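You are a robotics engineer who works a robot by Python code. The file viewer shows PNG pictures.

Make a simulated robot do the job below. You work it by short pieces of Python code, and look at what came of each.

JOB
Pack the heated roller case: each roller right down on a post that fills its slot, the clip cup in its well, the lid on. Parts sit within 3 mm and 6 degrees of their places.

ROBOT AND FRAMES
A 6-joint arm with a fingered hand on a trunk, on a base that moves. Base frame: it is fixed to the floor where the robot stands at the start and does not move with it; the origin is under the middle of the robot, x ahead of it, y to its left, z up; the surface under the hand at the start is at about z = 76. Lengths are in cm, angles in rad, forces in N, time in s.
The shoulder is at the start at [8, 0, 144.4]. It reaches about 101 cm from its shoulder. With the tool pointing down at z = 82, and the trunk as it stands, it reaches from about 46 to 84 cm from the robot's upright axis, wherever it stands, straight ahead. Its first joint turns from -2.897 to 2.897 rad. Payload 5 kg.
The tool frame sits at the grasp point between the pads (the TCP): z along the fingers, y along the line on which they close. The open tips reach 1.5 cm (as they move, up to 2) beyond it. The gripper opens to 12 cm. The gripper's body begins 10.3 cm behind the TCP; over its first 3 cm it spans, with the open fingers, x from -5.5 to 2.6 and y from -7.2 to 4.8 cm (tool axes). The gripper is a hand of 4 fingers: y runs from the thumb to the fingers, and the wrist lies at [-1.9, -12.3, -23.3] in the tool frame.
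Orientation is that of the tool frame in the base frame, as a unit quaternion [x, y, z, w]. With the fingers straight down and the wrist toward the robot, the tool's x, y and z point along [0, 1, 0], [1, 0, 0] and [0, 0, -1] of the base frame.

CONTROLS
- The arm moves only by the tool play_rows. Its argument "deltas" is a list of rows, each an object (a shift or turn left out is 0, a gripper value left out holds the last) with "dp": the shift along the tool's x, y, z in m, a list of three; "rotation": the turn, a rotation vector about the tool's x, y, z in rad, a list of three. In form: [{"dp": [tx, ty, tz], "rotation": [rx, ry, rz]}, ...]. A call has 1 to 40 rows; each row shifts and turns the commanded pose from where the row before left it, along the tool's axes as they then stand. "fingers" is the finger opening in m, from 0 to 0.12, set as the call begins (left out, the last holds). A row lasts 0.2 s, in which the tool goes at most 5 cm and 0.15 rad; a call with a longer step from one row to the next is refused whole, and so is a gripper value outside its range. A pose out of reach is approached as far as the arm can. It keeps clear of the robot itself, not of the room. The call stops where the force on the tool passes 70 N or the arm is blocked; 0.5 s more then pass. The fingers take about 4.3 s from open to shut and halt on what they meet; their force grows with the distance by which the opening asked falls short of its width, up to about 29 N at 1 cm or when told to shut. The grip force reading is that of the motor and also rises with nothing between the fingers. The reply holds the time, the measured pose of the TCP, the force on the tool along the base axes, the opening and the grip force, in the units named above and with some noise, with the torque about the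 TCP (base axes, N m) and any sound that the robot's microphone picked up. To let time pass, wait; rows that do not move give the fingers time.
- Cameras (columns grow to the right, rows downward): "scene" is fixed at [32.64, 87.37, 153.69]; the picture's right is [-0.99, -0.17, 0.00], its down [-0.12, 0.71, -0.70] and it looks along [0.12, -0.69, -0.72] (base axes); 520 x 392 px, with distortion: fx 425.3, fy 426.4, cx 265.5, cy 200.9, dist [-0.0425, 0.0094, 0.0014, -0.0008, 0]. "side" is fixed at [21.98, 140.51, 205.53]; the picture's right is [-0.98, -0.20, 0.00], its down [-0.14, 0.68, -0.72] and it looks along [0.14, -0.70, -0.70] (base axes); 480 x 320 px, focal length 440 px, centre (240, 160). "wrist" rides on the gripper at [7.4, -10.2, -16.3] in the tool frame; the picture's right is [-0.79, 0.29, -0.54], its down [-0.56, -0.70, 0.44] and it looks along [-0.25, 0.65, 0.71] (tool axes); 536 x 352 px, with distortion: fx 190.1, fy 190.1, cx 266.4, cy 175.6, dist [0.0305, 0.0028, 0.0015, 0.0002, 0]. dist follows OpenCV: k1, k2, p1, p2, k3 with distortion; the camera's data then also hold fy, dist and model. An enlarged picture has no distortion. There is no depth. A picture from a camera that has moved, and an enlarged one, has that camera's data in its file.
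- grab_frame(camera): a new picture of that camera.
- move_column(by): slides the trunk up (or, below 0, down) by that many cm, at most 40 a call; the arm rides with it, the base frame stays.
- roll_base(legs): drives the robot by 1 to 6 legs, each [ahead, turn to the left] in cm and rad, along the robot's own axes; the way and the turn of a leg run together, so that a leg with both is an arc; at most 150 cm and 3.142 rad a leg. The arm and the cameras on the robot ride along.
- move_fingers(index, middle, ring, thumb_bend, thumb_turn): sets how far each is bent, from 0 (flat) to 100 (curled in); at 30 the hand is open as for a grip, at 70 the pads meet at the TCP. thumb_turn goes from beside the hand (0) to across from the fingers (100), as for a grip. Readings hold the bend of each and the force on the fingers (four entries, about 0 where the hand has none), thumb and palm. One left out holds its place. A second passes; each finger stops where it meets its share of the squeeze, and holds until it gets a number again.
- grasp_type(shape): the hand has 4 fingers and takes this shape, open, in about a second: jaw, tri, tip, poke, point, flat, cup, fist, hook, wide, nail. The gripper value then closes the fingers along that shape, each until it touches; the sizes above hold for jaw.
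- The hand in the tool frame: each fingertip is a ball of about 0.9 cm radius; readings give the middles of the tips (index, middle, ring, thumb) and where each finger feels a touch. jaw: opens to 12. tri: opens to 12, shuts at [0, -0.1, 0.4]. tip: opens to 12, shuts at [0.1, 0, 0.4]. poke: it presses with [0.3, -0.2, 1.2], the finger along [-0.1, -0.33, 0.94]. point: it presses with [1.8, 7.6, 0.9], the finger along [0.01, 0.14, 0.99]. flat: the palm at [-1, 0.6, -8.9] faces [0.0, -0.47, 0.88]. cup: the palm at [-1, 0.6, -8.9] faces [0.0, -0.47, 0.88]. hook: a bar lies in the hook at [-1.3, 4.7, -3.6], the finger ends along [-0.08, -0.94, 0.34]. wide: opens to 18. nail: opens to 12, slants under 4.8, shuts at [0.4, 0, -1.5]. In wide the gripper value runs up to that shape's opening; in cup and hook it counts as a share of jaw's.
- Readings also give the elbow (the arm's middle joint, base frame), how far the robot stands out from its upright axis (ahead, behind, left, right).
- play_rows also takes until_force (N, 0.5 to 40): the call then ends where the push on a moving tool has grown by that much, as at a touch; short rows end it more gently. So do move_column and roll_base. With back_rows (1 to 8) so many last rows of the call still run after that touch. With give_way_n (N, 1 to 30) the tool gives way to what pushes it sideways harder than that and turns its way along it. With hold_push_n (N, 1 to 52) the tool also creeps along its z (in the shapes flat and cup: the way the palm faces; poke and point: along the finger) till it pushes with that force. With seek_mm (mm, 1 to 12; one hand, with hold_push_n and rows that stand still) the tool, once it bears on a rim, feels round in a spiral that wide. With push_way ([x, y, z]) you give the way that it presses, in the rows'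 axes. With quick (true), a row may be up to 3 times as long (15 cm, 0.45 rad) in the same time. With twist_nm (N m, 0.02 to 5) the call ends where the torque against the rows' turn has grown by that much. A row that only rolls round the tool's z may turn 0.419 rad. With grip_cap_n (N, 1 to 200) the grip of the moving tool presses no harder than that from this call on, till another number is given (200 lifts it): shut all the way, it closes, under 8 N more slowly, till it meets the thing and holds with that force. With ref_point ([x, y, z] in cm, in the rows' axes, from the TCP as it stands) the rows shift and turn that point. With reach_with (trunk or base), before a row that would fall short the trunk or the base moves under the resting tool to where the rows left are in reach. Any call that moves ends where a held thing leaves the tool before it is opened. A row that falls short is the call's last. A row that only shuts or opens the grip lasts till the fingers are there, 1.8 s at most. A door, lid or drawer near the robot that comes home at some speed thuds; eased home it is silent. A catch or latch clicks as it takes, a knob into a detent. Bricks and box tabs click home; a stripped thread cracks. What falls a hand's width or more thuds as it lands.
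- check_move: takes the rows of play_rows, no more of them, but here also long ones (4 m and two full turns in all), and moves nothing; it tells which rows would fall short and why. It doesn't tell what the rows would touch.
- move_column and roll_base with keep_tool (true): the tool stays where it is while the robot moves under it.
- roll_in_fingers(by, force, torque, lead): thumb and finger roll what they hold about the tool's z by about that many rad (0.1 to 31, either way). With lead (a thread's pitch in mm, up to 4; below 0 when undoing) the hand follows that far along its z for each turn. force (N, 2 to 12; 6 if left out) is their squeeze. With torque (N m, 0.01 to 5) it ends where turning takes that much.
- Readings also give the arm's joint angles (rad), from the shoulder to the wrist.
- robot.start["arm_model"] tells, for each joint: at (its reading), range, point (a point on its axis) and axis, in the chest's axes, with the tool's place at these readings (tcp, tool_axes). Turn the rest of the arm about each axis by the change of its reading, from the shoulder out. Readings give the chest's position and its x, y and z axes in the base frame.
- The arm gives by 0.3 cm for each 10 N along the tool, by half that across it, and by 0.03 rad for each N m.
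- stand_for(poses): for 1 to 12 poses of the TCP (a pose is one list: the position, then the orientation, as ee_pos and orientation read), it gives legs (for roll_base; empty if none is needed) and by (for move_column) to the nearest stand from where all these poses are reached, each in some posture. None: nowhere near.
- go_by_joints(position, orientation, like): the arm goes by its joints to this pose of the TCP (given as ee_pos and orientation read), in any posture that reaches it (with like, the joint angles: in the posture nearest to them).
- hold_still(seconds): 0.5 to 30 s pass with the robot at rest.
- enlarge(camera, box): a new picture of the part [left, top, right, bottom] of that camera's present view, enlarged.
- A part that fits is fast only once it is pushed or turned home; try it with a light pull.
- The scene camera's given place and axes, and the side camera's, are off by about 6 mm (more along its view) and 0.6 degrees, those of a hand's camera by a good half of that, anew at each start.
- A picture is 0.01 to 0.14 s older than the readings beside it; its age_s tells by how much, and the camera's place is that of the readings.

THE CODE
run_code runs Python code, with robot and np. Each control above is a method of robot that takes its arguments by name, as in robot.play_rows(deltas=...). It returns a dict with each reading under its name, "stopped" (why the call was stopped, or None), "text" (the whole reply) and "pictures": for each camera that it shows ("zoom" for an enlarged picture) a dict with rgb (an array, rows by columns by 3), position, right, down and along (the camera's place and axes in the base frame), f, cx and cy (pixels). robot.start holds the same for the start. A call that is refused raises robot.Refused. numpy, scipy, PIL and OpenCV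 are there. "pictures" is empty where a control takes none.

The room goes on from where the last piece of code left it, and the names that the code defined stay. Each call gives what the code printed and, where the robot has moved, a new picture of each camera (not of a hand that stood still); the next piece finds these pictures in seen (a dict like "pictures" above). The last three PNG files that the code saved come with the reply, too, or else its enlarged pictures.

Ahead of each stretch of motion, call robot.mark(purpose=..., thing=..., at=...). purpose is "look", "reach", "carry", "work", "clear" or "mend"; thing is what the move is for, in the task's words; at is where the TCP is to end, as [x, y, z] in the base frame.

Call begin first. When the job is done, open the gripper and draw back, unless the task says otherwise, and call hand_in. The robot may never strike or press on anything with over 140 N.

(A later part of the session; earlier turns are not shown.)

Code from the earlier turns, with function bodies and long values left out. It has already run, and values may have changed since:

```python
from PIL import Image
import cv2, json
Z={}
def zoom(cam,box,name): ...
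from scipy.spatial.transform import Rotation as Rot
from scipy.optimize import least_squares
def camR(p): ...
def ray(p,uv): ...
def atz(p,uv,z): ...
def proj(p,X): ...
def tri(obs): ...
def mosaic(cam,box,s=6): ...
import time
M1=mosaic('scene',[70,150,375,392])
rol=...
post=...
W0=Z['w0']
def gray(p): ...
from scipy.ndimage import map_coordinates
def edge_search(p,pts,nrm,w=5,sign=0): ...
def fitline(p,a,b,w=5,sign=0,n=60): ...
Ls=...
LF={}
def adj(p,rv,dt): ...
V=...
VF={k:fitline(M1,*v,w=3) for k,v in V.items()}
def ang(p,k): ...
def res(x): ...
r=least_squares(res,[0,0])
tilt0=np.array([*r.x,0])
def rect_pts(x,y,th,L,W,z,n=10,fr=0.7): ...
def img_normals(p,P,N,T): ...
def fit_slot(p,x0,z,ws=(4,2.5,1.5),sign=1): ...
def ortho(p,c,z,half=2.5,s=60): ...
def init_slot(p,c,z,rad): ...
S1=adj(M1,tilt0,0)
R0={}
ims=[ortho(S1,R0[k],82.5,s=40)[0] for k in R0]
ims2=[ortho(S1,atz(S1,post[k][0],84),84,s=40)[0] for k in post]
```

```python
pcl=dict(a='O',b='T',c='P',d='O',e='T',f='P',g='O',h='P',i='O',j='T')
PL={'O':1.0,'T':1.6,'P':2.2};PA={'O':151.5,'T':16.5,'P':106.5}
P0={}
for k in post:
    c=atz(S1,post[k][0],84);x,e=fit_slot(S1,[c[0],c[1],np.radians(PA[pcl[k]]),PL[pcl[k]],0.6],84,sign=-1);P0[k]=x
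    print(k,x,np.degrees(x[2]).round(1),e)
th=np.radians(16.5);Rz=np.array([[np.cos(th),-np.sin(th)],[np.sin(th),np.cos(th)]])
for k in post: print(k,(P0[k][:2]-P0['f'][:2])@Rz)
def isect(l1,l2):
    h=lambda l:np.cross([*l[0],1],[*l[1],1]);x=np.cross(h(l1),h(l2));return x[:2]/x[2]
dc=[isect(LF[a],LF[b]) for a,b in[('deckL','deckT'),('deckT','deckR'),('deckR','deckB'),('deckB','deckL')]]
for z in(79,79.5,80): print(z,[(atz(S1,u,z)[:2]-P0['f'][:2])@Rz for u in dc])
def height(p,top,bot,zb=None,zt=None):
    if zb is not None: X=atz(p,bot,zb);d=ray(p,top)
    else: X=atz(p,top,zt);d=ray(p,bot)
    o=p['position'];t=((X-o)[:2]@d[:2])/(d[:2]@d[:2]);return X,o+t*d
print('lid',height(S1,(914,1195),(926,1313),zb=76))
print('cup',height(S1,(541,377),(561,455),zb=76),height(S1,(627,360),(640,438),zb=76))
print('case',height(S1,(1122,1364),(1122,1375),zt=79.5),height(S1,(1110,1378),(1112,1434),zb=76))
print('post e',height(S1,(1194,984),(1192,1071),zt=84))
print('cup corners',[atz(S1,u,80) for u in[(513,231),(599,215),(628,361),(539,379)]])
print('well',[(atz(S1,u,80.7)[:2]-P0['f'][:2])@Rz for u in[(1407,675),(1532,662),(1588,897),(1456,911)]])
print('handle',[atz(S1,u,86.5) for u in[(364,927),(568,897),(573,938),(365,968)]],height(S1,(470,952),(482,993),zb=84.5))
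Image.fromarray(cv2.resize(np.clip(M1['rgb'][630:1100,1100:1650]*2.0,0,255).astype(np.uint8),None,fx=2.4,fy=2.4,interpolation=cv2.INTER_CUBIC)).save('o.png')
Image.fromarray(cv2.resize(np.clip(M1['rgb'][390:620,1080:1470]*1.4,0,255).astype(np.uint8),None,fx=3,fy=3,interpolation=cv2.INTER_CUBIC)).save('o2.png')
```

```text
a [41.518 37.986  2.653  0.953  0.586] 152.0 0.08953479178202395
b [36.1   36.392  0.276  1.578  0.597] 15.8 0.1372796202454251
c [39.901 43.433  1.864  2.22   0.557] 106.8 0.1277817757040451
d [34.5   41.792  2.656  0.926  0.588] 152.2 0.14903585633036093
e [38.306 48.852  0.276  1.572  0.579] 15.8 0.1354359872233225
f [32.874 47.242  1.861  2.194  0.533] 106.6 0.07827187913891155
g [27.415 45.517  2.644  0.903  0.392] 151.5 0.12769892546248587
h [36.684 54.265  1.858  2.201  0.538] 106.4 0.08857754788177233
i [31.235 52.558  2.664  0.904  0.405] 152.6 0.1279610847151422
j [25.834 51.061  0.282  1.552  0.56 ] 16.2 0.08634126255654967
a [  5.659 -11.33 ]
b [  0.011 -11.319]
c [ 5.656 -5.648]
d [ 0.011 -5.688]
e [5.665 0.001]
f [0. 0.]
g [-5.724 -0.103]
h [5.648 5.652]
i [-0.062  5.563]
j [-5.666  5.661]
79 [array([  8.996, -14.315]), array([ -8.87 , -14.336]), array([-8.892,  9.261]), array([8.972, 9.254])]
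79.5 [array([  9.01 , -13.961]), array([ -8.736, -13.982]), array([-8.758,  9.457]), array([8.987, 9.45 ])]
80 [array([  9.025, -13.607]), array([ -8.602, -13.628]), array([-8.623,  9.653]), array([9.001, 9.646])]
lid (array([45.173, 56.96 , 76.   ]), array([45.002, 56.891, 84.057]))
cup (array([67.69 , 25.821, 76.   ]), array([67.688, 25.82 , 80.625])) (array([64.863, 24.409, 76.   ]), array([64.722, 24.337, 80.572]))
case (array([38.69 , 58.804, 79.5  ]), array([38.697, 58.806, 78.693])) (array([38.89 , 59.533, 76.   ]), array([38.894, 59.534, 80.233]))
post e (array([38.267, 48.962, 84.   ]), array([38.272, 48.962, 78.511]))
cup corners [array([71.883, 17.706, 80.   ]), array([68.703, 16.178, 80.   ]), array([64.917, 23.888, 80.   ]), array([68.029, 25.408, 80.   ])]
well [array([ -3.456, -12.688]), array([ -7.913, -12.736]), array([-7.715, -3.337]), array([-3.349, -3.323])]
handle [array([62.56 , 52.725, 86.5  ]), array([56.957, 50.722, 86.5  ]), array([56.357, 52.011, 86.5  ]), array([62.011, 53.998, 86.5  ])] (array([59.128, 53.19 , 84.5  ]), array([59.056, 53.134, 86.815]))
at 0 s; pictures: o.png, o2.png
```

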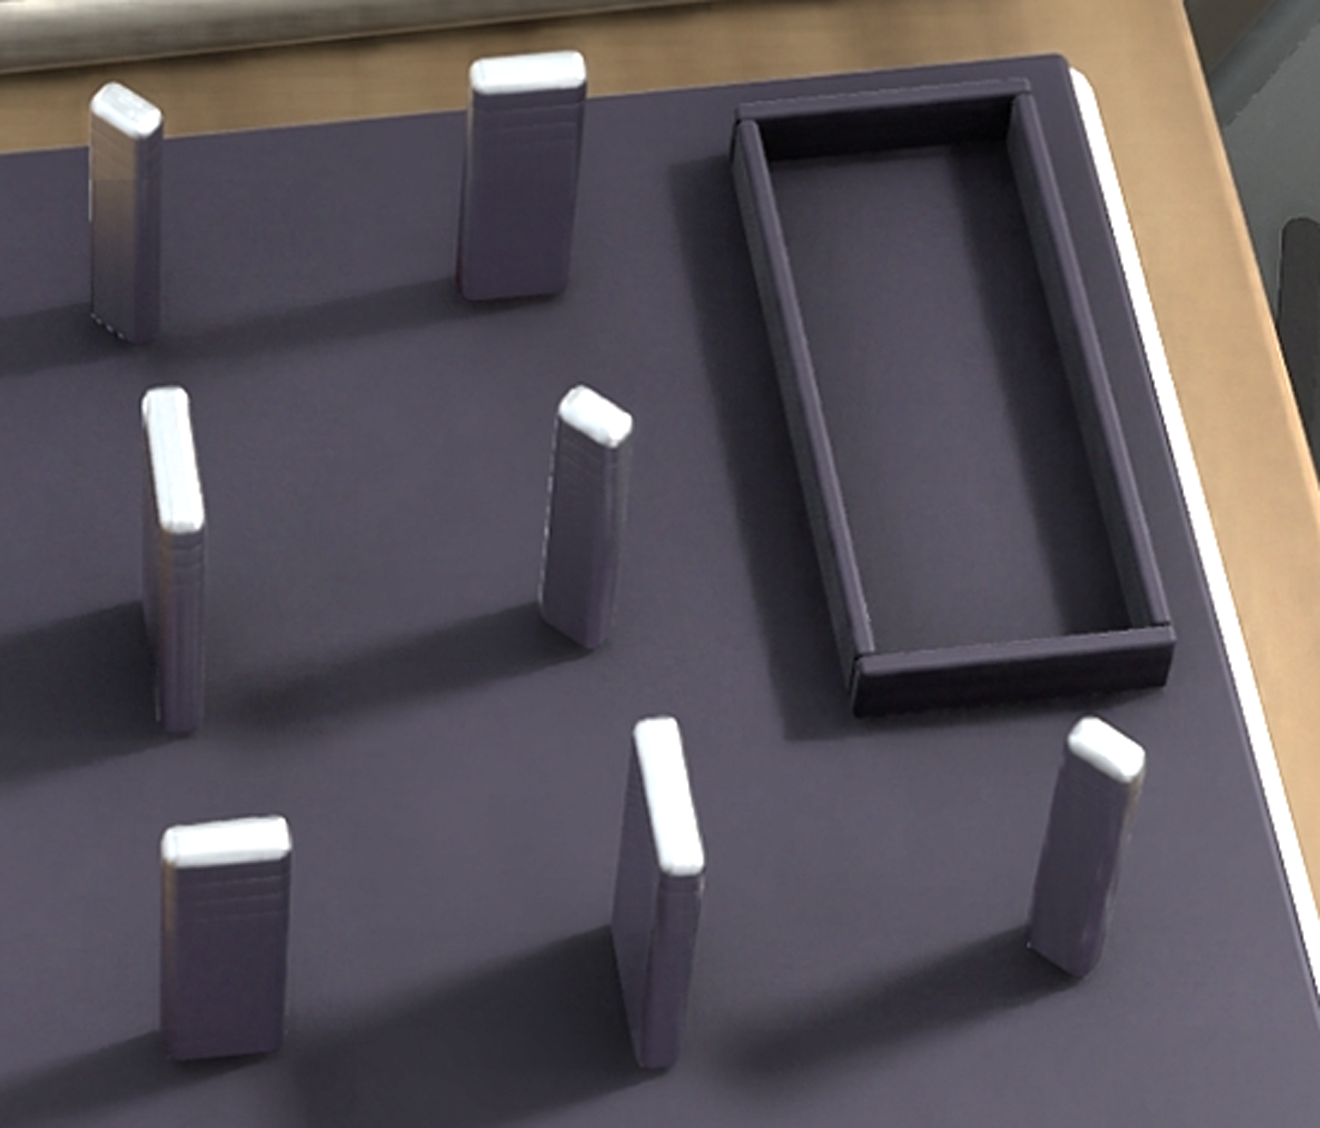

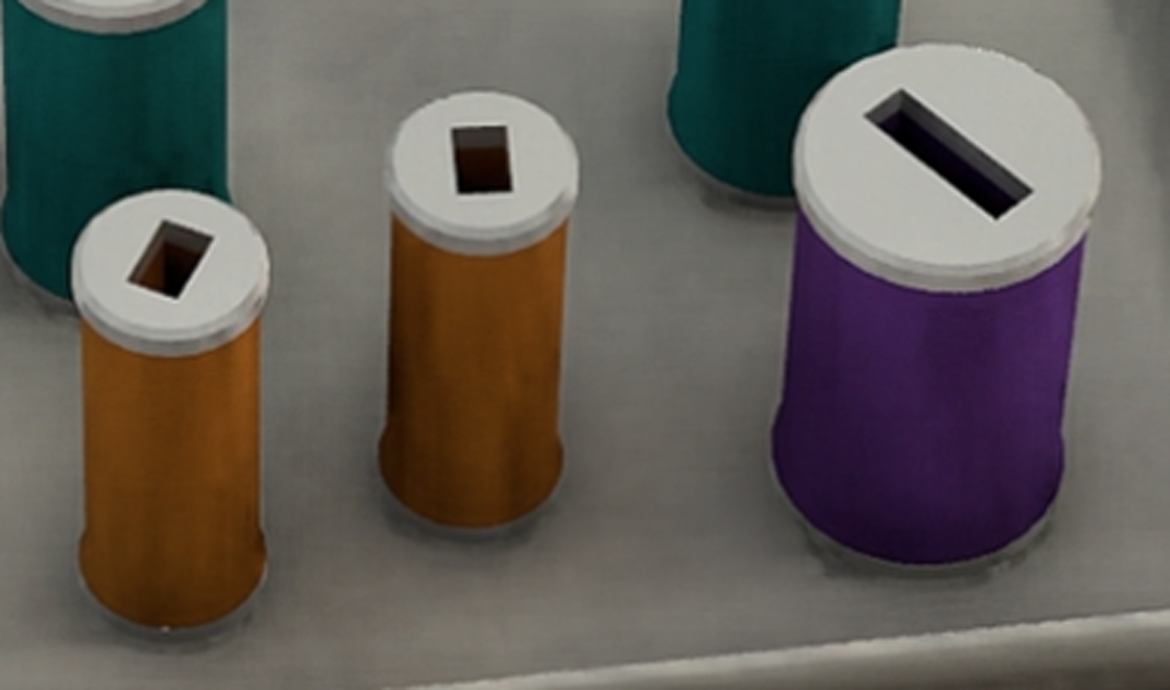

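```python
AM=robot.start['arm_model']
def fk(q,chest=np.array([0,0,144.4]),CR=np.eye(3),full=False):
    R=np.eye(3);t=np.zeros(3);pts=[]
    for i in range(7):
        ax=np.array(AM['axis'][i]);pt=np.array(AM['point'][i]);pts.append(CR@(R@pt+t)+chest)
        if np.linalg.norm(ax)==0: continue
        Ri=Rot.from_rotvec(ax/np.linalg.norm(ax)*(q[i]-AM['at'][i])).as_matrix()
        t=R@(pt-Ri@pt)+t;R=R@Ri
    p=CR@(R@AM['tcp']+t)+chest;Rt=CR@R@np.array(AM['tool_axes']).T
    return (p,Rt,np.array(pts)) if full else (p,Rt)
JI=[0,1,3,4,5,6];RG=np.array(AM['range'])
def ik(p,R,q0=None,chest=np.array([0,0,144.4]),CR=np.eye(3)):
    q=np.array(AM['at'] if q0 is None else q0,float)
    def f(x):
        q[JI]=x;a,B=fk(q,chest,CR);return np.r_[a-p,30*Rot.from_matrix(B@R.T).as_rotvec()]
    r=least_squares(f,q[JI].copy());q[JI]=r.x
    return q,np.linalg.norm(r.fun),np.minimum(q-RG[:,0],RG[:,1]-q)[JI].min()
def Ry(deg):
    a=np.radians(deg);return np.array([[-np.sin(a),np.cos(a),0],[np.cos(a),np.sin(a),0],[0,0,-1]]).T
def yawof(R): return np.degrees(np.arctan2(R[1,1]-R[0,0],R[0,1]+R[1,0]))
def row(p0,R0_,p1,R1): return {'dp':(R0_.T@(np.array(p1)-p0)/100).tolist(),'rotation':Rot.from_matrix(R0_.T@R1).as_rotvec().tolist()}
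cur=[np.array(robot.start['ee_pos']),Rot.from_quat(robot.start['orientation']).as_matrix()]
t=time.time()
r=robot.check_move(deltas=[row(*cur,[36,11,81.5],Ry(0))]);print(r,time.time()-t)
r=robot.check_move(deltas=[row(*cur,[26,51,84],Ry(0))]);print(r)
print(ik(np.array([36,11,81.5]),Ry(0)),ik(np.array([26,51,84]),Ry(0)))
```

```text
{'stopped': None, 'text': "would fall short: row 1 (row 1: the arm would meet the robot's body; short by 11.5 cm and 0.0 rad; no clear posture reaches the last pose from here; it does with the base -10.0 cm ahead and 0.0 to the left; it does with the tool turned by [0.0, 0.524, 0.0] rad about the base axes; with reach_with the robot looks for a place from which the rows are in reach)\nfingertips at the last pose, as now bent (base frame): [[42.8, 11.6, 81.0], [42.9, 9.4, 80.9], [42.9, 7.2, 81.4], [29.1, 10.7, 81.2]]", 'would fall short': "row 1 (row 1: the arm would meet the robot's body; short by 11.5 cm and 0.0 rad; no clear posture reaches the last pose from here; it does with the base -10.0 cm ahead and 0.0 to the left; it does with the tool turned by [0.0, 0.524, 0.0] rad about the base axes; with reach_with the robot looks for a place from which the rows are in reach)", 'fingertips at the last pose, as now bent (base frame)': [[42.8, 11.6, 81.0], [42.9, 9.4, 80.9], [42.9, 7.2, 81.4], [29.1, 10.7, 81.2]], 'pictures': {}} 0.44339871406555176
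{'stopped': None, 'text': 'every row is in reach\nfingertips at the last pose, as now bent (base frame): [[32.7, 51.6, 83.5], [32.8, 49.4, 83.4], [32.8, 47.2, 83.9], [19.0, 50.7, 83.7]]', 'every row is in reach': '', 'fingertips at the last pose, as now bent (base frame)': [[32.7, 51.6, 83.5], [32.8, 49.4, 83.4], [32.8, 47.2, 83.9], [19.0, 50.7, 83.7]], 'pictures': {}}
(array([-0.523, -0.497,  0.   ,  2.123, -0.349, -1.074,  0.603]), np.float64(8.253565780525341e-14), np.float64(0.44251964462701476)) (array([-1.455,  0.286,  0.   ,  1.423, -0.641, -1.612,  1.395]), np.float64(2.6918941883036677e-11), np.float64(0.39493886666143596))
at 0 s; pictures: scene, wrist, side
```

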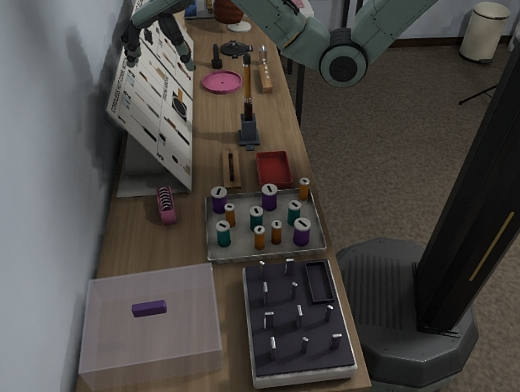

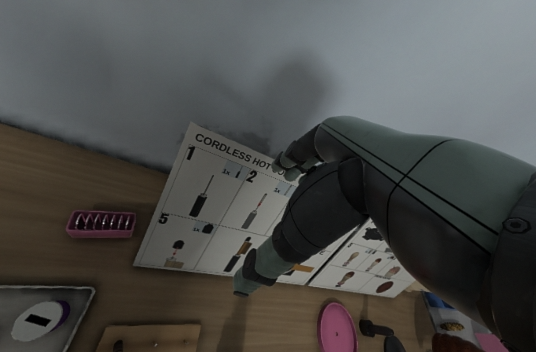

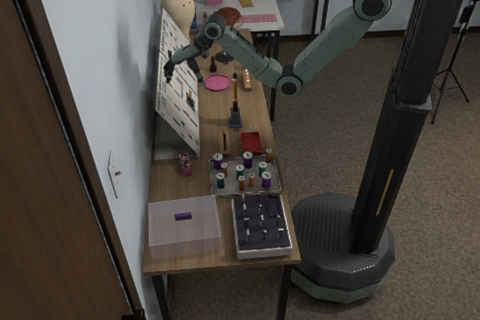

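```python
def ikpath(p,yaw,chest=np.array([0,0,144.4])):
    q=np.array(AM['at']);p0=np.array([71.3,4.3,107.3])
    for s in(.33,.66,1): q,e,m=ik(p0+(np.array(p)-p0)*s,Ry(yaw*s),q,chest)
    return q,e,m
yaws=np.arange(-75,181,15)
print('   ',yaws)
for k,x,z in [(k,R0[k],81.5) for k in R0]+[(k,P0[k],92) for k in P0]:
    o=[]
    for y in yaws:
        q,e,m=ikpath([x[0],x[1],z],y);o.append((m if e<1e-3 else -9,q[1]))
    print(k,' '.join('%5.2f/%5.2f'%a for a in o))
for k in('O4','T3','P3','P2'):
    o=[]
    for y in(-60,-30,0,30,60,75,90,120):
        r=robot.check_move(deltas=[row(*cur,[*R0[k][:2],81.5],Ry(y))]);o.append((y,'every row is in reach' in r))
    print(k,o)
```

```text
[-75 -60 -45 -30 -15   0  15  30  45  60  75  90 105 120 135 150 165 180]
P1  0.20/ 0.35  0.32/ 0.27  0.46/ 0.18  0.61/ 0.11  0.76/ 0.05  0.87/ 0.02  0.86/ 0.01  0.88/ 0.03  0.84/ 0.07  0.72/ 0.14  0.59/ 0.21  0.46/ 0.30  0.35/ 0.39  0.25/ 0.48  0.18/ 0.57  0.14/ 0.66  0.13/ 0.74  0.14/ 0.80
P2  0.06/ 0.07  0.19/-0.01  0.35/-0.09  0.53/-0.17  0.63/-0.23  0.59/-0.27  0.58/-0.29  0.59/-0.27  0.63/-0.22  0.68/-0.16  0.52/-0.09  0.37/-0.01  0.23/ 0.07  0.11/ 0.14  0.00/ 0.21 -0.09/ 0.26 -0.16/ 0.31 -0.21/ 0.33
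P3 -0.11/ 0.10 -0.00/ 0.03  0.13/-0.04  0.29/-0.12  0.46/-0.20  0.59/-0.27  0.56/-0.32  0.54/-0.34  0.54/-0.34  0.57/-0.30  0.62/-0.24  0.56/-0.17  0.40/-0.09  0.26/-0.01  0.13/ 0.07  0.01/ 0.13 -0.08/ 0.19 -0.16/ 0.23
T1  0.16/ 0.47  0.25/ 0.38  0.37/ 0.29  0.51/ 0.21  0.66/ 0.14  0.80/ 0.08  0.90/ 0.05  0.91/ 0.05  0.91/ 0.08  0.83/ 0.12  0.71/ 0.19  0.58/ 0.27  0.46/ 0.36  0.35/ 0.45  0.27/ 0.55  0.22/ 0.65  0.21/ 0.76 -9.00/ 0.92
T2  0.04/ 0.23  0.16/ 0.15  0.30/ 0.07  0.46/-0.01  0.62/-0.08  0.72/-0.13  0.69/-0.16  0.69/-0.16  0.72/-0.13  0.77/-0.08  0.63/-0.01  0.48/ 0.07  0.35/ 0.15  0.22/ 0.23  0.11/ 0.31  0.02/ 0.37 -0.05/ 0.43 -0.10/ 0.47
T3 -0.06/ 0.03  0.07/-0.05  0.22/-0.13  0.39/-0.20  0.57/-0.28  0.54/-0.34  0.52/-0.37  0.51/-0.38  0.53/-0.35  0.57/-0.30  0.62/-0.23  0.45/-0.15  0.30/-0.07  0.16/ 0.00  0.04/ 0.07 -0.06/ 0.13 -0.15/ 0.18 -0.22/ 0.21
O1  0.14/ 0.35  0.25/ 0.26  0.39/ 0.18  0.54/ 0.10  0.69/ 0.04  0.83/-0.01  0.82/-0.03  0.83/-0.02  0.87/ 0.01  0.76/ 0.07  0.63/ 0.14  0.50/ 0.22  0.37/ 0.31  0.26/ 0.40  0.18/ 0.48  0.11/ 0.56  0.07/ 0.63  0.05/ 0.69
O2  0.02/ 0.31  0.12/ 0.23  0.25/ 0.15  0.40/ 0.07  0.56/-0.01  0.72/-0.07  0.74/-0.11  0.73/-0.12  0.74/-0.10  0.78/-0.06  0.70/-0.00  0.56/ 0.07  0.42/ 0.15  0.30/ 0.24  0.18/ 0.32  0.09/ 0.39  0.01/ 0.45 -0.04/ 0.51
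O3 -0.03/ 0.21  0.07/ 0.13  0.21/ 0.05  0.36/-0.03  0.53/-0.10  0.68/-0.16  0.65/-0.21  0.63/-0.22  0.65/-0.20  0.68/-0.16  0.69/-0.10  0.54/-0.03  0.39/ 0.05  0.26/ 0.13  0.14/ 0.21  0.04/ 0.28 -0.05/ 0.33 -0.12/ 0.38
O4  0.01/-0.15  0.15/-0.23  0.32/-0.31  0.51/-0.39  0.47/-0.45  0.44/-0.50  0.43/-0.51  0.45/-0.49  0.48/-0.44  0.52/-0.37  0.46/-0.29  0.30/-0.20  0.16/-0.13  0.03/-0.06 -0.08/-0.00 -0.17/ 0.05 -0.24/ 0.08 -0.30/ 0.10
a -0.22/ 0.51 -0.13/ 0.43 -0.02/ 0.35  0.11/ 0.28  0.24/ 0.20  0.38/ 0.14  0.50/ 0.09  0.59/ 0.06  0.60/ 0.05  0.61/ 0.08  0.54/ 0.12  0.44/ 0.18  0.32/ 0.25  0.20/ 0.33  0.09/ 0.41 -0.02/ 0.48 -0.11/ 0.55 -0.19/ 0.61
b -0.31/ 0.40 -0.22/ 0.34 -0.10/ 0.26  0.03/ 0.19  0.17/ 0.11  0.31/ 0.04  0.45/-0.01  0.48/-0.05  0.47/-0.06  0.49/-0.04  0.53/-0.00  0.43/ 0.06  0.31/ 0.13  0.18/ 0.20  0.06/ 0.28 -0.06/ 0.35 -0.16/ 0.42 -0.25/ 0.47
c -0.18/ 0.62 -0.11/ 0.54 -0.01/ 0.46  0.10/ 0.38  0.23/ 0.30  0.36/ 0.23  0.49/ 0.18  0.59/ 0.14  0.64/ 0.13  0.64/ 0.14  0.59/ 0.18  0.50/ 0.23  0.40/ 0.30  0.28/ 0.38  0.17/ 0.46  0.07/ 0.54 -0.02/ 0.62 -0.09/ 0.70
d -0.28/ 0.51 -0.20/ 0.45 -0.10/ 0.37  0.02/ 0.29  0.15/ 0.22  0.29/ 0.15  0.42/ 0.09  0.54/ 0.04  0.56/ 0.02  0.57/ 0.03  0.58/ 0.06  0.49/ 0.12  0.38/ 0.18  0.26/ 0.26  0.14/ 0.33  0.03/ 0.41 -0.07/ 0.48 -0.16/ 0.55
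e -0.09/ 0.77 -0.05/ 0.68  0.02/ 0.58  0.12/ 0.49  0.24/ 0.41  0.36/ 0.33  0.49/ 0.27  0.59/ 0.23  0.66/ 0.21  0.68/ 0.22  0.64/ 0.25  0.57/ 0.30  0.47/ 0.37  0.37/ 0.44  0.26/ 0.53  0.17/ 0.62  0.09/ 0.72  0.04/ 0.82
f -0.22/ 0.65 -0.16/ 0.57 -0.08/ 0.49  0.03/ 0.41  0.15/ 0.33  0.28/ 0.26  0.41/ 0.19  0.53/ 0.15  0.61/ 0.12  0.65/ 0.12  0.62/ 0.14  0.55/ 0.19  0.45/ 0.25  0.34/ 0.32  0.23/ 0.40  0.12/ 0.49  0.02/ 0.57 -0.06/ 0.64
g -0.32/ 0.55 -0.26/ 0.49 -0.17/ 0.42 -0.06/ 0.34  0.07/ 0.27  0.20/ 0.19  0.34/ 0.12  0.47/ 0.07  0.57/ 0.03  0.56/ 0.02  0.58/ 0.04  0.55/ 0.08  0.45/ 0.14  0.33/ 0.21  0.21/ 0.29  0.10/ 0.36 -0.01/ 0.44 -0.11/ 0.51
h -9.00/ 1.08  0.07/ 0.87  0.09/ 0.73  0.16/ 0.63  0.27/ 0.53  0.38/ 0.45  0.50/ 0.38  0.61/ 0.33  0.68/ 0.31  0.72/ 0.31  0.70/ 0.33  0.64/ 0.38  0.55/ 0.44  0.46/ 0.52  0.36/ 0.62  0.28/ 0.72  0.23/ 0.85 -9.00/ 1.08
i -0.09/ 0.83 -0.08/ 0.73 -0.02/ 0.63  0.06/ 0.54  0.17/ 0.45  0.30/ 0.37  0.42/ 0.30  0.54/ 0.25  0.63/ 0.22  0.67/ 0.21  0.67/ 0.23  0.61/ 0.27  0.53/ 0.33  0.42/ 0.40  0.31/ 0.48  0.21/ 0.57  0.13/ 0.67  0.06/ 0.76
j -0.22/ 0.71 -0.18/ 0.64 -0.12/ 0.56 -0.02/ 0.48  0.09/ 0.39  0.21/ 0.31  0.35/ 0.24  0.47/ 0.19  0.58/ 0.15  0.64/ 0.13  0.65/ 0.14  0.60/ 0.18  0.52/ 0.23  0.41/ 0.30  0.30/ 0.37  0.19/ 0.46  0.09/ 0.54 -0.00/ 0.62
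O4 [(-60, True), (-30, False), (0, False), (30, False), (60, False), (75, True), (90, True), (120, True)]
T3 [(-60, True), (-30, True), (0, False), (30, False), (60, False), (75, True), (90, True), (120, True)]
P3 [(-60, True), (-30, True), (0, True), (30, False), (60, False), (75, True), (90, True), (120, True)]
P2 [(-60, True), (-30, True), (0, True), (30, True), (60, True), (75, True), (90, True), (120, True)]
at 0 s; pictures: scene, wrist, side
```

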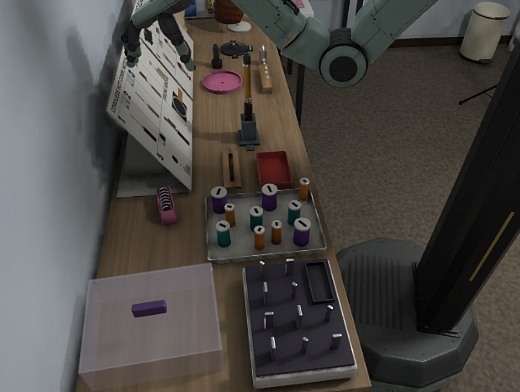

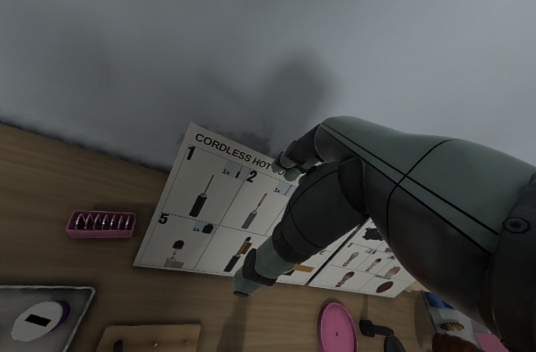

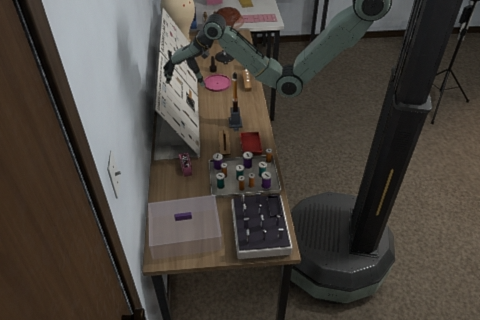

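```python
from scipy.spatial.transform import Slerp
cmd=[np.array([71.32,4.28,107.28]),Ry(0)]
last=robot.start; LOG=[]
def meas(r=None):
    r=r or last; return np.array(r['ee_pos']),Rot.from_quat(r['orientation']).as_matrix()
def show(r):
    p,R=meas(r)
    print('t',r['t'],'stop',r['stopped'],'pos',p,'yaw %.2f'%yawof(R),'z-axis',R[:2,2],'| meas-cmd',p-cmd[0],np.degrees(Rot.from_matrix(R@cmd[1].T).as_rotvec()).round(2))
    print('   F',r['wrist_force'],'T',r['ft_torque'],'gap',r['finger_gap'],'grip',r['gripper_force'],'ff',r['finger forces'],'tips',r['fingertips'])
    ex={k:v for k,v in r.items() if k not in robot.start}
    if ex: print('   ',ex)
def play(poses,**kw):
    global last
    rows=[];p,R=cmd
    for p1,R1 in poses: rows.append(row(p,R,p1,R1));p,R=np.array(p1,float),R1
    r=robot.play_rows(deltas=rows,**kw);last=r
    cmd[0],cmd[1]=p,R
    show(r);LOG.append((cmd[0].copy(),cmd[1].copy(),{k:v for k,v in r.items() if k!='pictures'}))
    if r['stopped'] or 'hold_push_n' in kw or 'give_way_n' in kw: cmd[0]=meas(r)[0]
    return r
def path(wps,v=4.0,w=0.13,acc=1.3,rad=4.0,start=None):
    """wps: list of (pos,R). rounded corners, eased ends"""
    st=start or cmd
    P=[np.array(st[0],float)]+[np.array(a,float) for a,_ in wps];Rs=Rot.from_matrix([st[1]]+[b for _,b in wps])
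    n=len(P)-1
    L=[max(np.linalg.norm(P[i+1]-P[i]),(Rs[i+1]*Rs[i].inv()).magnitude()*v/w,1e-6) for i in range(n)]
    S=np.r_[0,np.cumsum(L)];Q=Rs.as_quat()
    for i in range(n):
        if Q[i]@Q[i+1]<0:Q[i+1]*=-1
    sl=Slerp(S,Rs);P=np.array(P)
    def lin(s):
        s=min(max(s,0),S[-1]);return np.array([np.interp(s,S,P[:,j]) for j in range(3)]),sl(s)
    def at(s):
        for i in range(1,n):
            r=min(rad,L[i-1]/2,L[i]/2)
            if abs(s-S[i])<r:
                u=(s-S[i]+r)/(2*r);A,B,C=lin(S[i]-r),lin(S[i]),lin(S[i]+r)
                rv=(1-u)**2*(A[1]*B[1].inv()).as_rotvec()+u*u*(C[1]*B[1].inv()).as_rotvec()
                return (1-u)**2*A[0]+2*u*(1-u)*B[0]+u*u*C[0],(Rot.from_rotvec(rv)*B[1]).as_matrix()
        a,b=lin(s);return a,b.as_matrix()
    N=1
    while True:
        k=np.arange(N);st_=np.minimum(v,acc*(np.minimum(k,N-1-k)+0.6))
        if st_.sum()>=S[-1]:break
        N+=1
    return [at(s) for s in np.cumsum(st_)*S[-1]/st_.sum()]
def check(poses):
    rows=[];p,R=cmd
    for p1,R1 in poses: rows.append(row(p,R,p1,R1));p,R=np.array(p1,float),R1
    r=robot.check_move(deltas=rows);ok='every row is in reach' in r
    if not ok: print(r['text'])
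    return ok
print(atz(W0,(107.5,271.5),82.3),atz(S1,(892,250),82.3))
tgt=[55.9,18.2,89]
ps=path([([57,17,95],Ry(10)),(tgt,Ry(10))]);print(len(ps))
if check(ps):
    robot.mark(purpose='reach',thing='large purple roller',at=[55.9,18.2,82])
    r=robot.grasp_type(shape='tri');show(r)
    r=play(ps,fingers=0.06)
```

```text
[56.827 17.651 82.3  ] [55.495 18.293 82.3  ]
11
t 0.9 stop None pos [ 71.34   4.34 107.32] yaw -0.16 z-axis [0. 0.] | meas-cmd [0.02 0.06 0.04] [ 0.    0.   -0.16]
   F [-0.1, -0.5, -0.5] T [-0.01, 0.02, -0.03] gap 11.84 grip 0.0 ff [0.1, 0.0, 0.1, 0.1, 0.0, 0.0] tips [[1.11, 6.79, 0.44], [-1.04, 6.92, 0.57], [-3.33, -0.81, -6.29], [0.0, -7.03, 0.22]]
t 3.5 stop None pos [55.96 18.1  89.04] yaw 9.82 z-axis [ 0.002 -0.004] | meas-cmd [ 0.06 -0.1   0.04] [-0.24 -0.1  -0.18]
   F [-0.1, -0.7, -0.3] T [0.03, -0.01, 0.0] gap 5.98 grip 0.0 ff [0.1, 0.0, 0.0, 0.0, 0.1, 0.1] tips [[1.17, 3.82, 0.46], [-1.18, 3.84, 0.48], [-3.29, -0.8, -6.53], [0.02, -4.15, 0.41]]
    {"joints allow a turn about the tool's z of": [1.571, -2.094]}
at 3 s; pictures: scene, wrist, side
```

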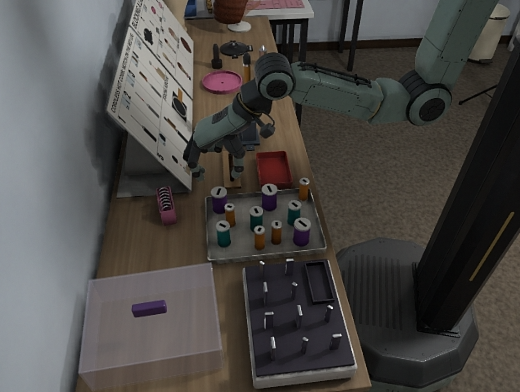

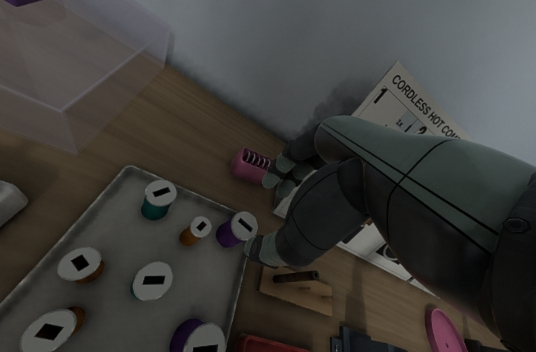

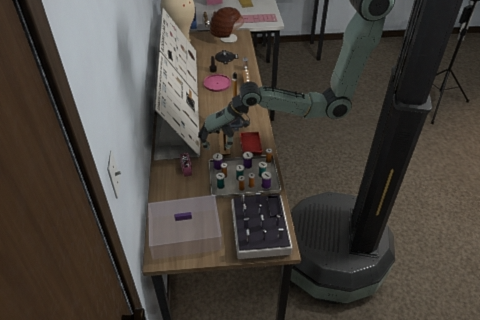

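```python
def look(cam,X,s=6,base=None):
    b=base or (last['pictures'].get(cam) if last.get('pictures') else None) or robot.grab_frame(camera=cam)['pictures'][cam]
    H,W=b['rgb'].shape[:2];uv=proj(b,X);w,h=int(round(W/s)),int(round(H/s))
    x0=int(np.clip(uv[0]-w/2,0,W-w));y0=int(np.clip(uv[1]-h/2,0,H-h))
    p=dict(robot.enlarge(camera=cam,box=[x0,y0,x0+w,y0+h])['pictures']['zoom']);p['cx']-=.5;p['cy']-=.5;p['cam']=cam;gray(p);return p
def save(ims,name='o.png',gain=1.5,cols=3):
    ims=[i['rgb'] if isinstance(i,dict) else i for i in ims]
    H=max(i.shape[0] for i in ims);W=max(i.shape[1] for i in ims);cols=min(cols,len(ims));rows=-(-len(ims)//cols)
    o=np.zeros((H*rows,W*cols,3),np.uint8)
    for k,i in enumerate(ims): o[k//cols*H:k//cols*H+i.shape[0],k%cols*W:k%cols*W+i.shape[1]]=np.clip(i*float(gain),0,255)
    Image.fromarray(o).save(name)
print(last['pictures'].keys(),last['text'])
p,R=meas();print(fk(last['joint angles'],np.array(last['chest position']),np.array(last['chest axes']).T))
H1={k:look('wrist',[R0[k][0]+1.0,R0[k][1]-.5,82.3],s=5 if k in('P1','O1','T1','T2') else 4) for k in('P1','O1','T1','T2','O2','O3')}
h1=last
save(list(H1.values()))
ws=look('wrist',p,s=2.5);ss=look('scene',p+[0,0,0],s=4.5)
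def draw(p,X,col=(255,0,0),im=None,r=1):
    im=p['rgb'].copy() if im is None else im
    for u in np.atleast_2d(proj(p,X)): cv2.circle(im,(int(round(u[0]*16)),int(round(u[1]*16))),int(r*16),col,1,cv2.LINE_AA,4)
    return im
tips=p+np.array(last['fingertips'])@R.T
save([draw(ws,tips,r=0.9*ws['f']/21),draw(ss,tips,r=0.9*ss['f']/97)],'o2.png')
```

```text
dict_keys([]) t: 3.5
ee_pos: [55.96, 18.1, 89.04]
orientation: [0.644, 0.765, -0.001, 0.002]
wrist_force: [-0.1, -0.7, -0.3]
ft_torque: [0.03, -0.01, 0.0]
finger_gap: 5.98
gripper_force: 0.0
shape: tri
bend: [50.0, 50.0, 95.0, 50.0, 100.0]
finger forces: [0.1, 0.0, 0.0, 0.0, 0.1, 0.1]
fingertips: [[1.17, 3.82, 0.46], [-1.18, 3.84, 0.48], [-3.29, -0.8, -6.53], [0.02, -4.15, 0.41]]
joint angles: [-0.374, 0.04, 0.0, 1.888, -0.129, -1.293, 0.195]
elbow: [13.05, 2.26, 104.09]
joints allow a turn about the tool's z of: [1.571, -2.094]
trunk travel left (down, up): [-72.4, 11.6]
robot x, y, heading: [0.11, -0.02, -0.001]
stands out: [64.2, 29.6, 33.8, 33.8]
chest position: [0.0, 0.05, 144.38]
chest axes: [[1.0, 0.0, 0.0], [0.0, 1.0, 0.0], [0.0, 0.0, 1.0]]
(array([55.841, 18.119, 88.843]), array([[-0.171,  0.985,  0.002],
       [ 0.985,  0.171, -0.003],
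       [-0.004,  0.002, -1.   ]]))
at 3 s; pictures: o.png, o2.png
```

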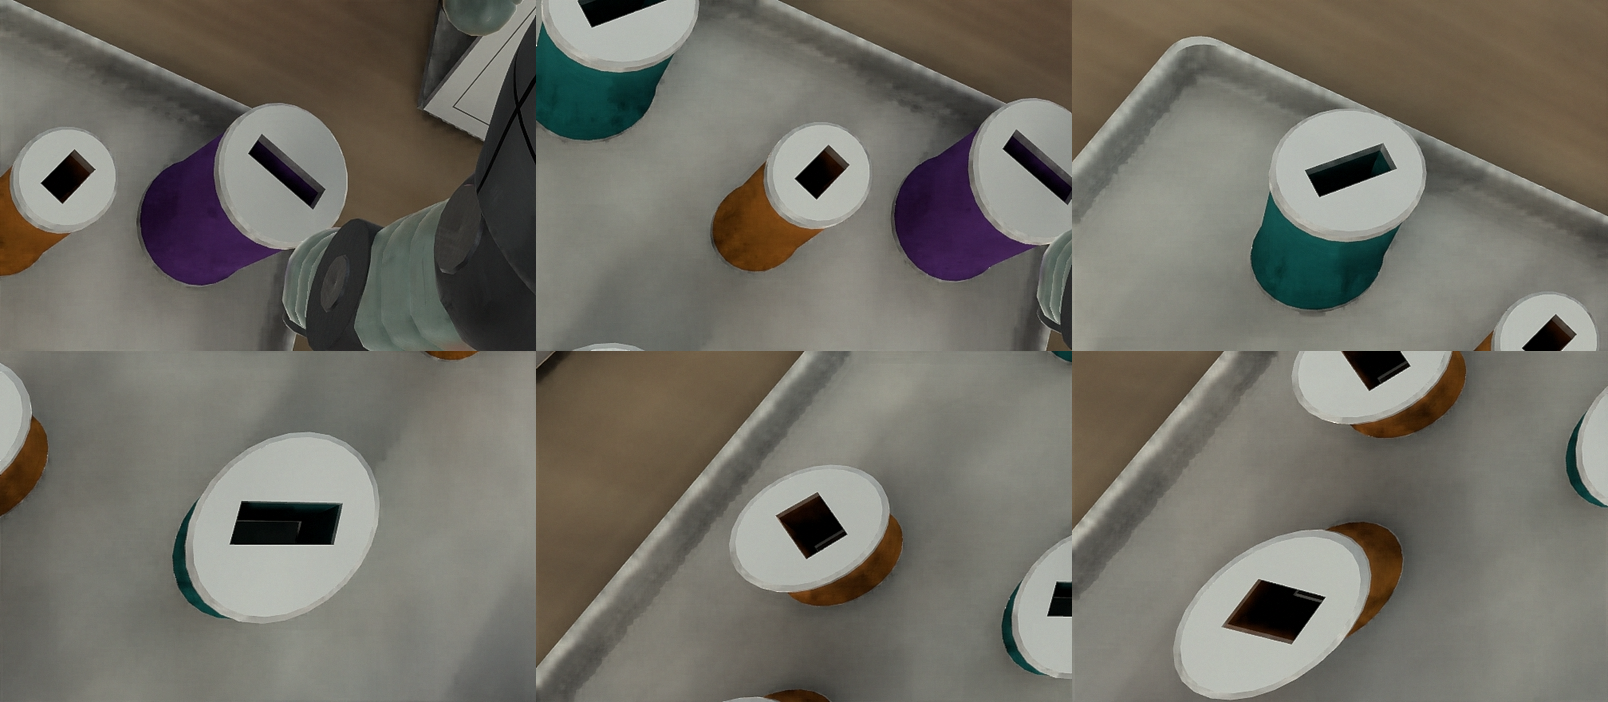

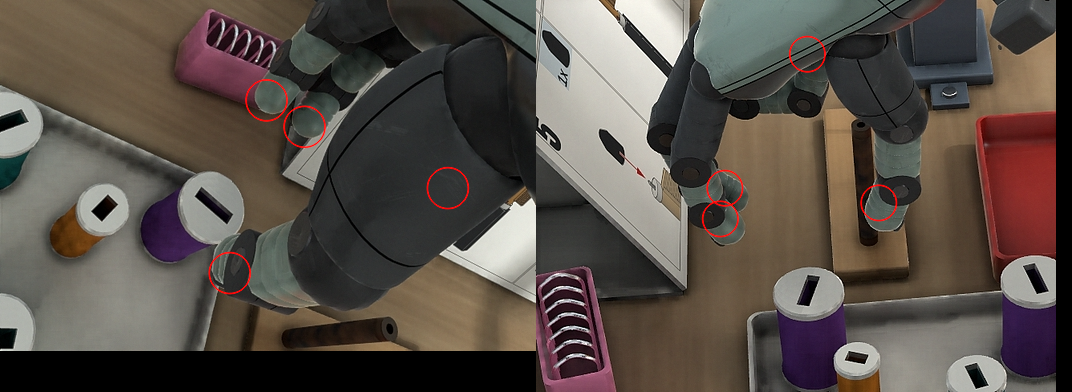

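```python
M1c=dict(M1);M1c['cx']-=.5;M1c['cy']-=.5;M1c['cam']='scene'
SL={'P':2.28,'T':1.68,'O':1.08};CAPR={'P':1.85,'T':1.55,'O':1.2}
def corners(x,y,th,L,W,z):
    u=np.array([np.cos(th),np.sin(th),0]);v=np.array([-np.sin(th),np.cos(th),0]);c=np.array([x,y,z])
    return np.array([c+a*u*L/2+b*v*W/2 for a,b in[(1,1),(-1,1),(-1,-1),(1,-1)]])
def find_slot(p,k,c,z,th,rng=1.5):
    s=30;im,X,Y=ortho(p,c,z,half=rng+1.6,s=s);g=im.astype(np.float32).mean(2)
    best=None
    gg=np.arange(-1.5,1.5,1/s);A,B=np.meshgrid(gg,-gg)
    for dth in np.radians([-8,-4,0,4,8]):
        t=th+dth;u=A*np.cos(t)+B*np.sin(t);v=-A*np.sin(t)+B*np.cos(t)
        ins=(abs(u)<SL[k[0]]/2)&(abs(v)<.34);out=(abs(u)<SL[k[0]]/2+.3)&(abs(v)<.64)&~ins
        T=(out/out.sum()-ins/ins.sum()).astype(np.float32);m=cv2.matchTemplate(g,T,cv2.TM_CCORR)
        i,j=np.unravel_index(m.argmax(),m.shape)
        if best is None or m.max()>best[0]: best=(m.max(),c[0]+X[0,j]+1.5,c[1]+Y[i,0]-1.5,t)
    sc=p['f']/np.linalg.norm(np.array([c[0],c[1],z])-p['position'])
    x,e=fit_slot(p,[*best[1:],SL[k[0]],.68],z,ws=(max(3,0.12*sc),2.5,1.5));return x,e
OBS=[]
def add_slot(p,k,c,z,shot=None,rng=1.5):
    x,e=find_slot(p,k,c,z,R0[k][2],rng);print(p['cam'],k,x,np.degrees(x[2]).round(2),round(e,3))
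    if e<0.2: OBS.append(dict(p={a:b for a,b in p.items() if a not in('rgb','g')},kind='slot',k=k,uv=proj(p,corners(*x,z)),shot=shot))
for k in R0: add_slot(M1c,k,R0[k],82.35)
SHOT={0:meas(robot.start),1:meas(h1)}
for k in H1: add_slot(H1[k],k,R0[k][:2]+[1,-.5],82.35,1)
w0=dict(W0);w0['cx']-=.5;w0['cy']-=.5;w0['cam']='wrist';add_slot(w0,'P1',[56.8,17.65],82.35,0)
wt=look('wrist',tips[:2].mean(0),s=6);st=look('scene',p+[0,0,0],s=6)
save([cv2.resize(draw(wt,tips,r=0.9*wt['f']/23),None,fx=1.7,fy=1.7),cv2.resize(draw(st,tips,r=0.9*st['f']/97),None,fx=1.7,fy=1.7)],'o2.png',gain=2)
```

```text
scene P1 [55.901 18.108  1.555  2.278  0.681] 89.11 0.02
scene P2 [44.068 15.137  2.07   2.287  0.68 ] 118.59 0.02
scene P3 [35.027 24.751  2.482  2.285  0.678] 142.21 0.019
scene T1 [52.448 28.285  2.759  1.688  0.683] 158.06 0.039
scene T2 [45.903 22.671  2.11   1.688  0.678] 120.87 0.024
scene T3 [37.465 19.291  2.464  1.678  0.674] 141.2 0.042
scene O1 [52.235 22.462  3.052  1.087  0.68 ] 174.85 0.021
scene O2 [44.182 28.057  1.316  1.082  0.684] 75.38 0.035
scene O3 [40.687 25.83   1.799  1.084  0.678] 103.06 0.037
scene O4 [36.081 10.876  2.466  1.085  0.677] 141.29 0.026
wrist P1 [57.011 17.653  1.566  2.33   0.697] 89.75 0.021
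wrist O1 [53.227 22.061  3.065  1.104  0.69 ] 175.64 0.027
wrist T1 [53.388 27.996  2.769  1.717  0.694] 158.66 0.04
wrist T2 [46.777 22.195  2.116  1.715  0.693] 121.26 0.044
wrist O2 [44.99  27.657  1.325  1.1    0.692] 75.89 0.038
wrist O3 [41.452 25.351  1.807  1.1    0.697] 103.51 0.017
wrist P1 [56.823 17.584  1.563  2.265  0.67 ] 89.54 0.017
at 3 s; pictures: o2.png
```

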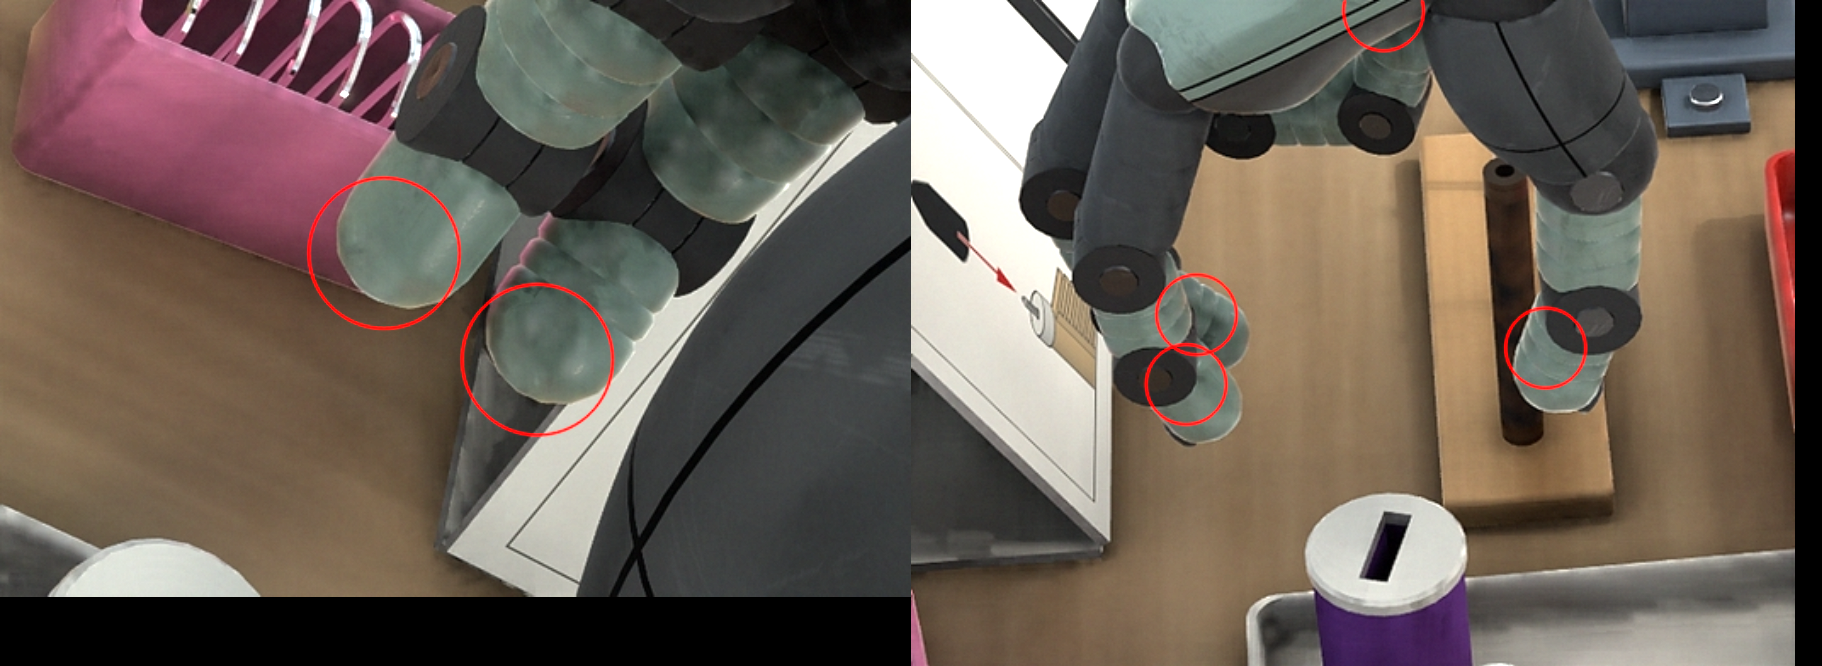

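```python
def lite(p): return {a:b for a,b in p.items() if a not in('rgb','g')}
ft=np.array(h1['fingertips'])
for pp,i,uv in[(wt,0,(404,240)),(wt,1,(555,336)),(st,0,(292,405)),(st,1,(301,332)),(st,3,(642,375))]:
    OBS.append(dict(p=lite(pp),kind='tip',X=ft[i],uv=np.array(uv)/1.7,shot=1,sig=0.1 if i<3 else 0.15))
GR=dict(a=(1,-2),b=(0,-2),c=(1,-1),d=(0,-1),e=(1,0),f=(0,0),g=(-1,0),h=(1,1),i=(0,1),j=(-1,1))
PAR={'scene':np.r_[tilt0,0,0,0],'wrist':np.zeros(6),'zr':np.array([82.4]),'dsl':np.zeros(2),'fs':np.zeros(2)}
for k in R0: PAR[k]=R0[k][:3].copy()
def handpose(shot,P=None):
    P=P or PAR;p,R=SHOT[shot];e=P.get(('h',shot),np.zeros(6));return p+e[3:],Rot.from_rotvec(e[:3]).as_matrix()@R
def cal(p,shot=None,P=None):
    P=P or PAR;q=dict(p)
    if p['cam']=='scene':
        q=adj(p,P['scene'][:3],P['scene'][3:]);q['f']=p['f']*(1+P['fs'][0]);return q
    R=camR(p);w=P['wrist'];o=p['position']+R@w[3:];R=R@Rot.from_rotvec(w[:3]).as_matrix()
    if ('h',shot) in P:
        e=P[('h',shot)];E=Rot.from_rotvec(e[:3]).as_matrix();c=SHOT[shot][0];o=c+e[3:]+E@(o-c);R=E@R
    q['position']=o;q['right'],q['down'],q['along']=R.T;q['f']=p['f']*(1+P['fs'][1]);return q
SIGH=np.r_[[0.001]*3,[0.03]*3]
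EXTRA={}
def obs_res(o,P):
    c=cal(o['p'],o['shot'],P)
    if o['kind']=='slot':
        k=o['k'];X=corners(*P[k],SL[k[0]]+P['dsl'][0],.68+P['dsl'][1],P['zr'][0]);d=proj(c,X)-o['uv'];m=d.mean(0)
        return np.r_[m/0.3,(d-m).ravel()/0.4]
    if o['kind']=='tip':
        p,R=handpose(o['shot'],P);X=p+R@o['X'];return (proj(c,X)-o['uv'])*np.linalg.norm(X-c['position'])/c['f']/o['sig']
    return EXTRA[o['kind']](o,P,c)
def priors(P):
    r=[P['scene'][3:]/.6,[P['scene'][2]/.01],(P['scene'][:2]-tilt0[:2])/.001,P['wrist'][:3]/.005,P['wrist'][3:]/.3,P['fs']/.001,P['dsl']/.02]
    r+=[P[k]/SIGH for k in P if k[0]=='h' and isinstance(k,tuple)]
    return np.concatenate(r)
def bundle(verbose=True):
    global COV,IDX
    for s in SHOT: PAR.setdefault(('h',s),np.zeros(6))
    keys=list(PAR);IDX={};n=0
    for k in keys: IDX[k]=slice(n,n+len(PAR[k]));n+=len(PAR[k])
    class Spy(dict):
        def __getitem__(s,k): s.used.add(k);return dict.__getitem__(s,k)
        def get(s,k,d=None):
            return s[k] if k in s else d
    fs=[(lambda P,o=o:obs_res(o,P)) for o in OBS]+[priors]
    for it in range(5):
        Hh=np.zeros((n,n));g=np.zeros(n);tot=0;rr=[]
        for fi,f in enumerate(fs):
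            sp=Spy(PAR);sp.used=set();r0=f(sp);J=[];ii=[]
            for k in sp.used:
                for j in range(len(PAR[k])):
                    Q=dict(PAR);Q[k]=PAR[k].copy();Q[k][j]+=1e-5;J.append((f(Q)-r0)/1e-5);ii.append(IDX[k].start+j)
            J=np.array(J).T;w=1/(1+(r0/3)**2) if it>1 and fi<len(OBS) else np.ones(len(r0))
            Hh[np.ix_(ii,ii)]+=J.T@(J*w[:,None]);g[ii]+=J.T@(r0*w);rr.append(r0)
        dx=-np.linalg.solve(Hh+1e-6*np.eye(n),g)
        for k in keys: PAR[k]=PAR[k]+dx[IDX[k]]
    COV=np.linalg.inv(Hh+1e-6*np.eye(n));sd=np.sqrt(np.diag(COV))
    print('rms',np.sqrt(np.mean(np.concatenate(rr)**2)),'worst',sorted([(round(float(abs(r).max()),1),o['kind'],o.get('k'),o['p']['cam'],o['shot']) for r,o in zip(rr,OBS)],key=lambda a:-a[0])[:5])
    if verbose:
        for k in keys: print(k,np.array2string(PAR[k],precision=4),'+-',np.array2string(sd[IDX[k]],precision=4))
bundle()
```

```text
rms 0.280962491456592 worst [(1.2, 'tip', None, 'scene', 1), (1.1, 'slot', 'P1', 'wrist', 0), (0.9, 'tip', None, 'wrist', 1), (0.7, 'tip', None, 'scene', 1), (0.5, 'slot', 'T1', 'scene', None)]
scene [ 0.0003  0.0049  0.0062  0.2567 -0.2466  0.6861] +- [0.0009 0.0009 0.0029 0.2444 0.2299 0.2231]
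wrist [-0.0023 -0.0056  0.0029 -0.1366  0.1712 -0.3287] +- [0.0034 0.0026 0.0018 0.0742 0.1036 0.1331]
zr [82.7426] +- [0.1106]
dsl [0.0062 0.0037] +- [0.0049 0.003 ]
fs [-0.0001 -0.0001] +- [0.001 0.001]
P1 [56.292  17.8704  1.5621] +- [0.0781 0.0853 0.0043]
P2 [44.4573 14.7666  2.0773] +- [0.0843 0.0927 0.0077]
P3 [35.3306 24.3123  2.4912] +- [0.1019 0.1031 0.0078]
T1 [52.7676 28.0439  2.7666] +- [0.0866 0.0874 0.0053]
T2 [46.2505 22.3369  2.1157] +- [0.085  0.0873 0.0043]
T3 [37.8108 18.8606  2.4726] +- [0.0943 0.0992 0.0103]
O1 [52.5937 22.2003  3.0635] +- [0.0808 0.0844 0.007 ]
O2 [44.4955 27.7247  1.3235] +- [0.0921 0.0916 0.0054]
O3 [41.002  25.454   1.8054] +- [0.0932 0.0941 0.0049]
O4 [36.4746 10.4022  2.4753] +- [0.0965 0.1065 0.0153]
('h', 0) [ 0.0003  0.0003  0.0001 -0.0066  0.0059  0.006 ] +- [0.001  0.001  0.001  0.0291 0.0289 0.0299]
('h', 1) [-0.0001 -0.0002 -0.0001  0.0059 -0.0053 -0.0078] +- [0.001  0.001  0.001  0.029  0.0288 0.0298]
at 3 s; pictures: none, as the robot has not moved
```

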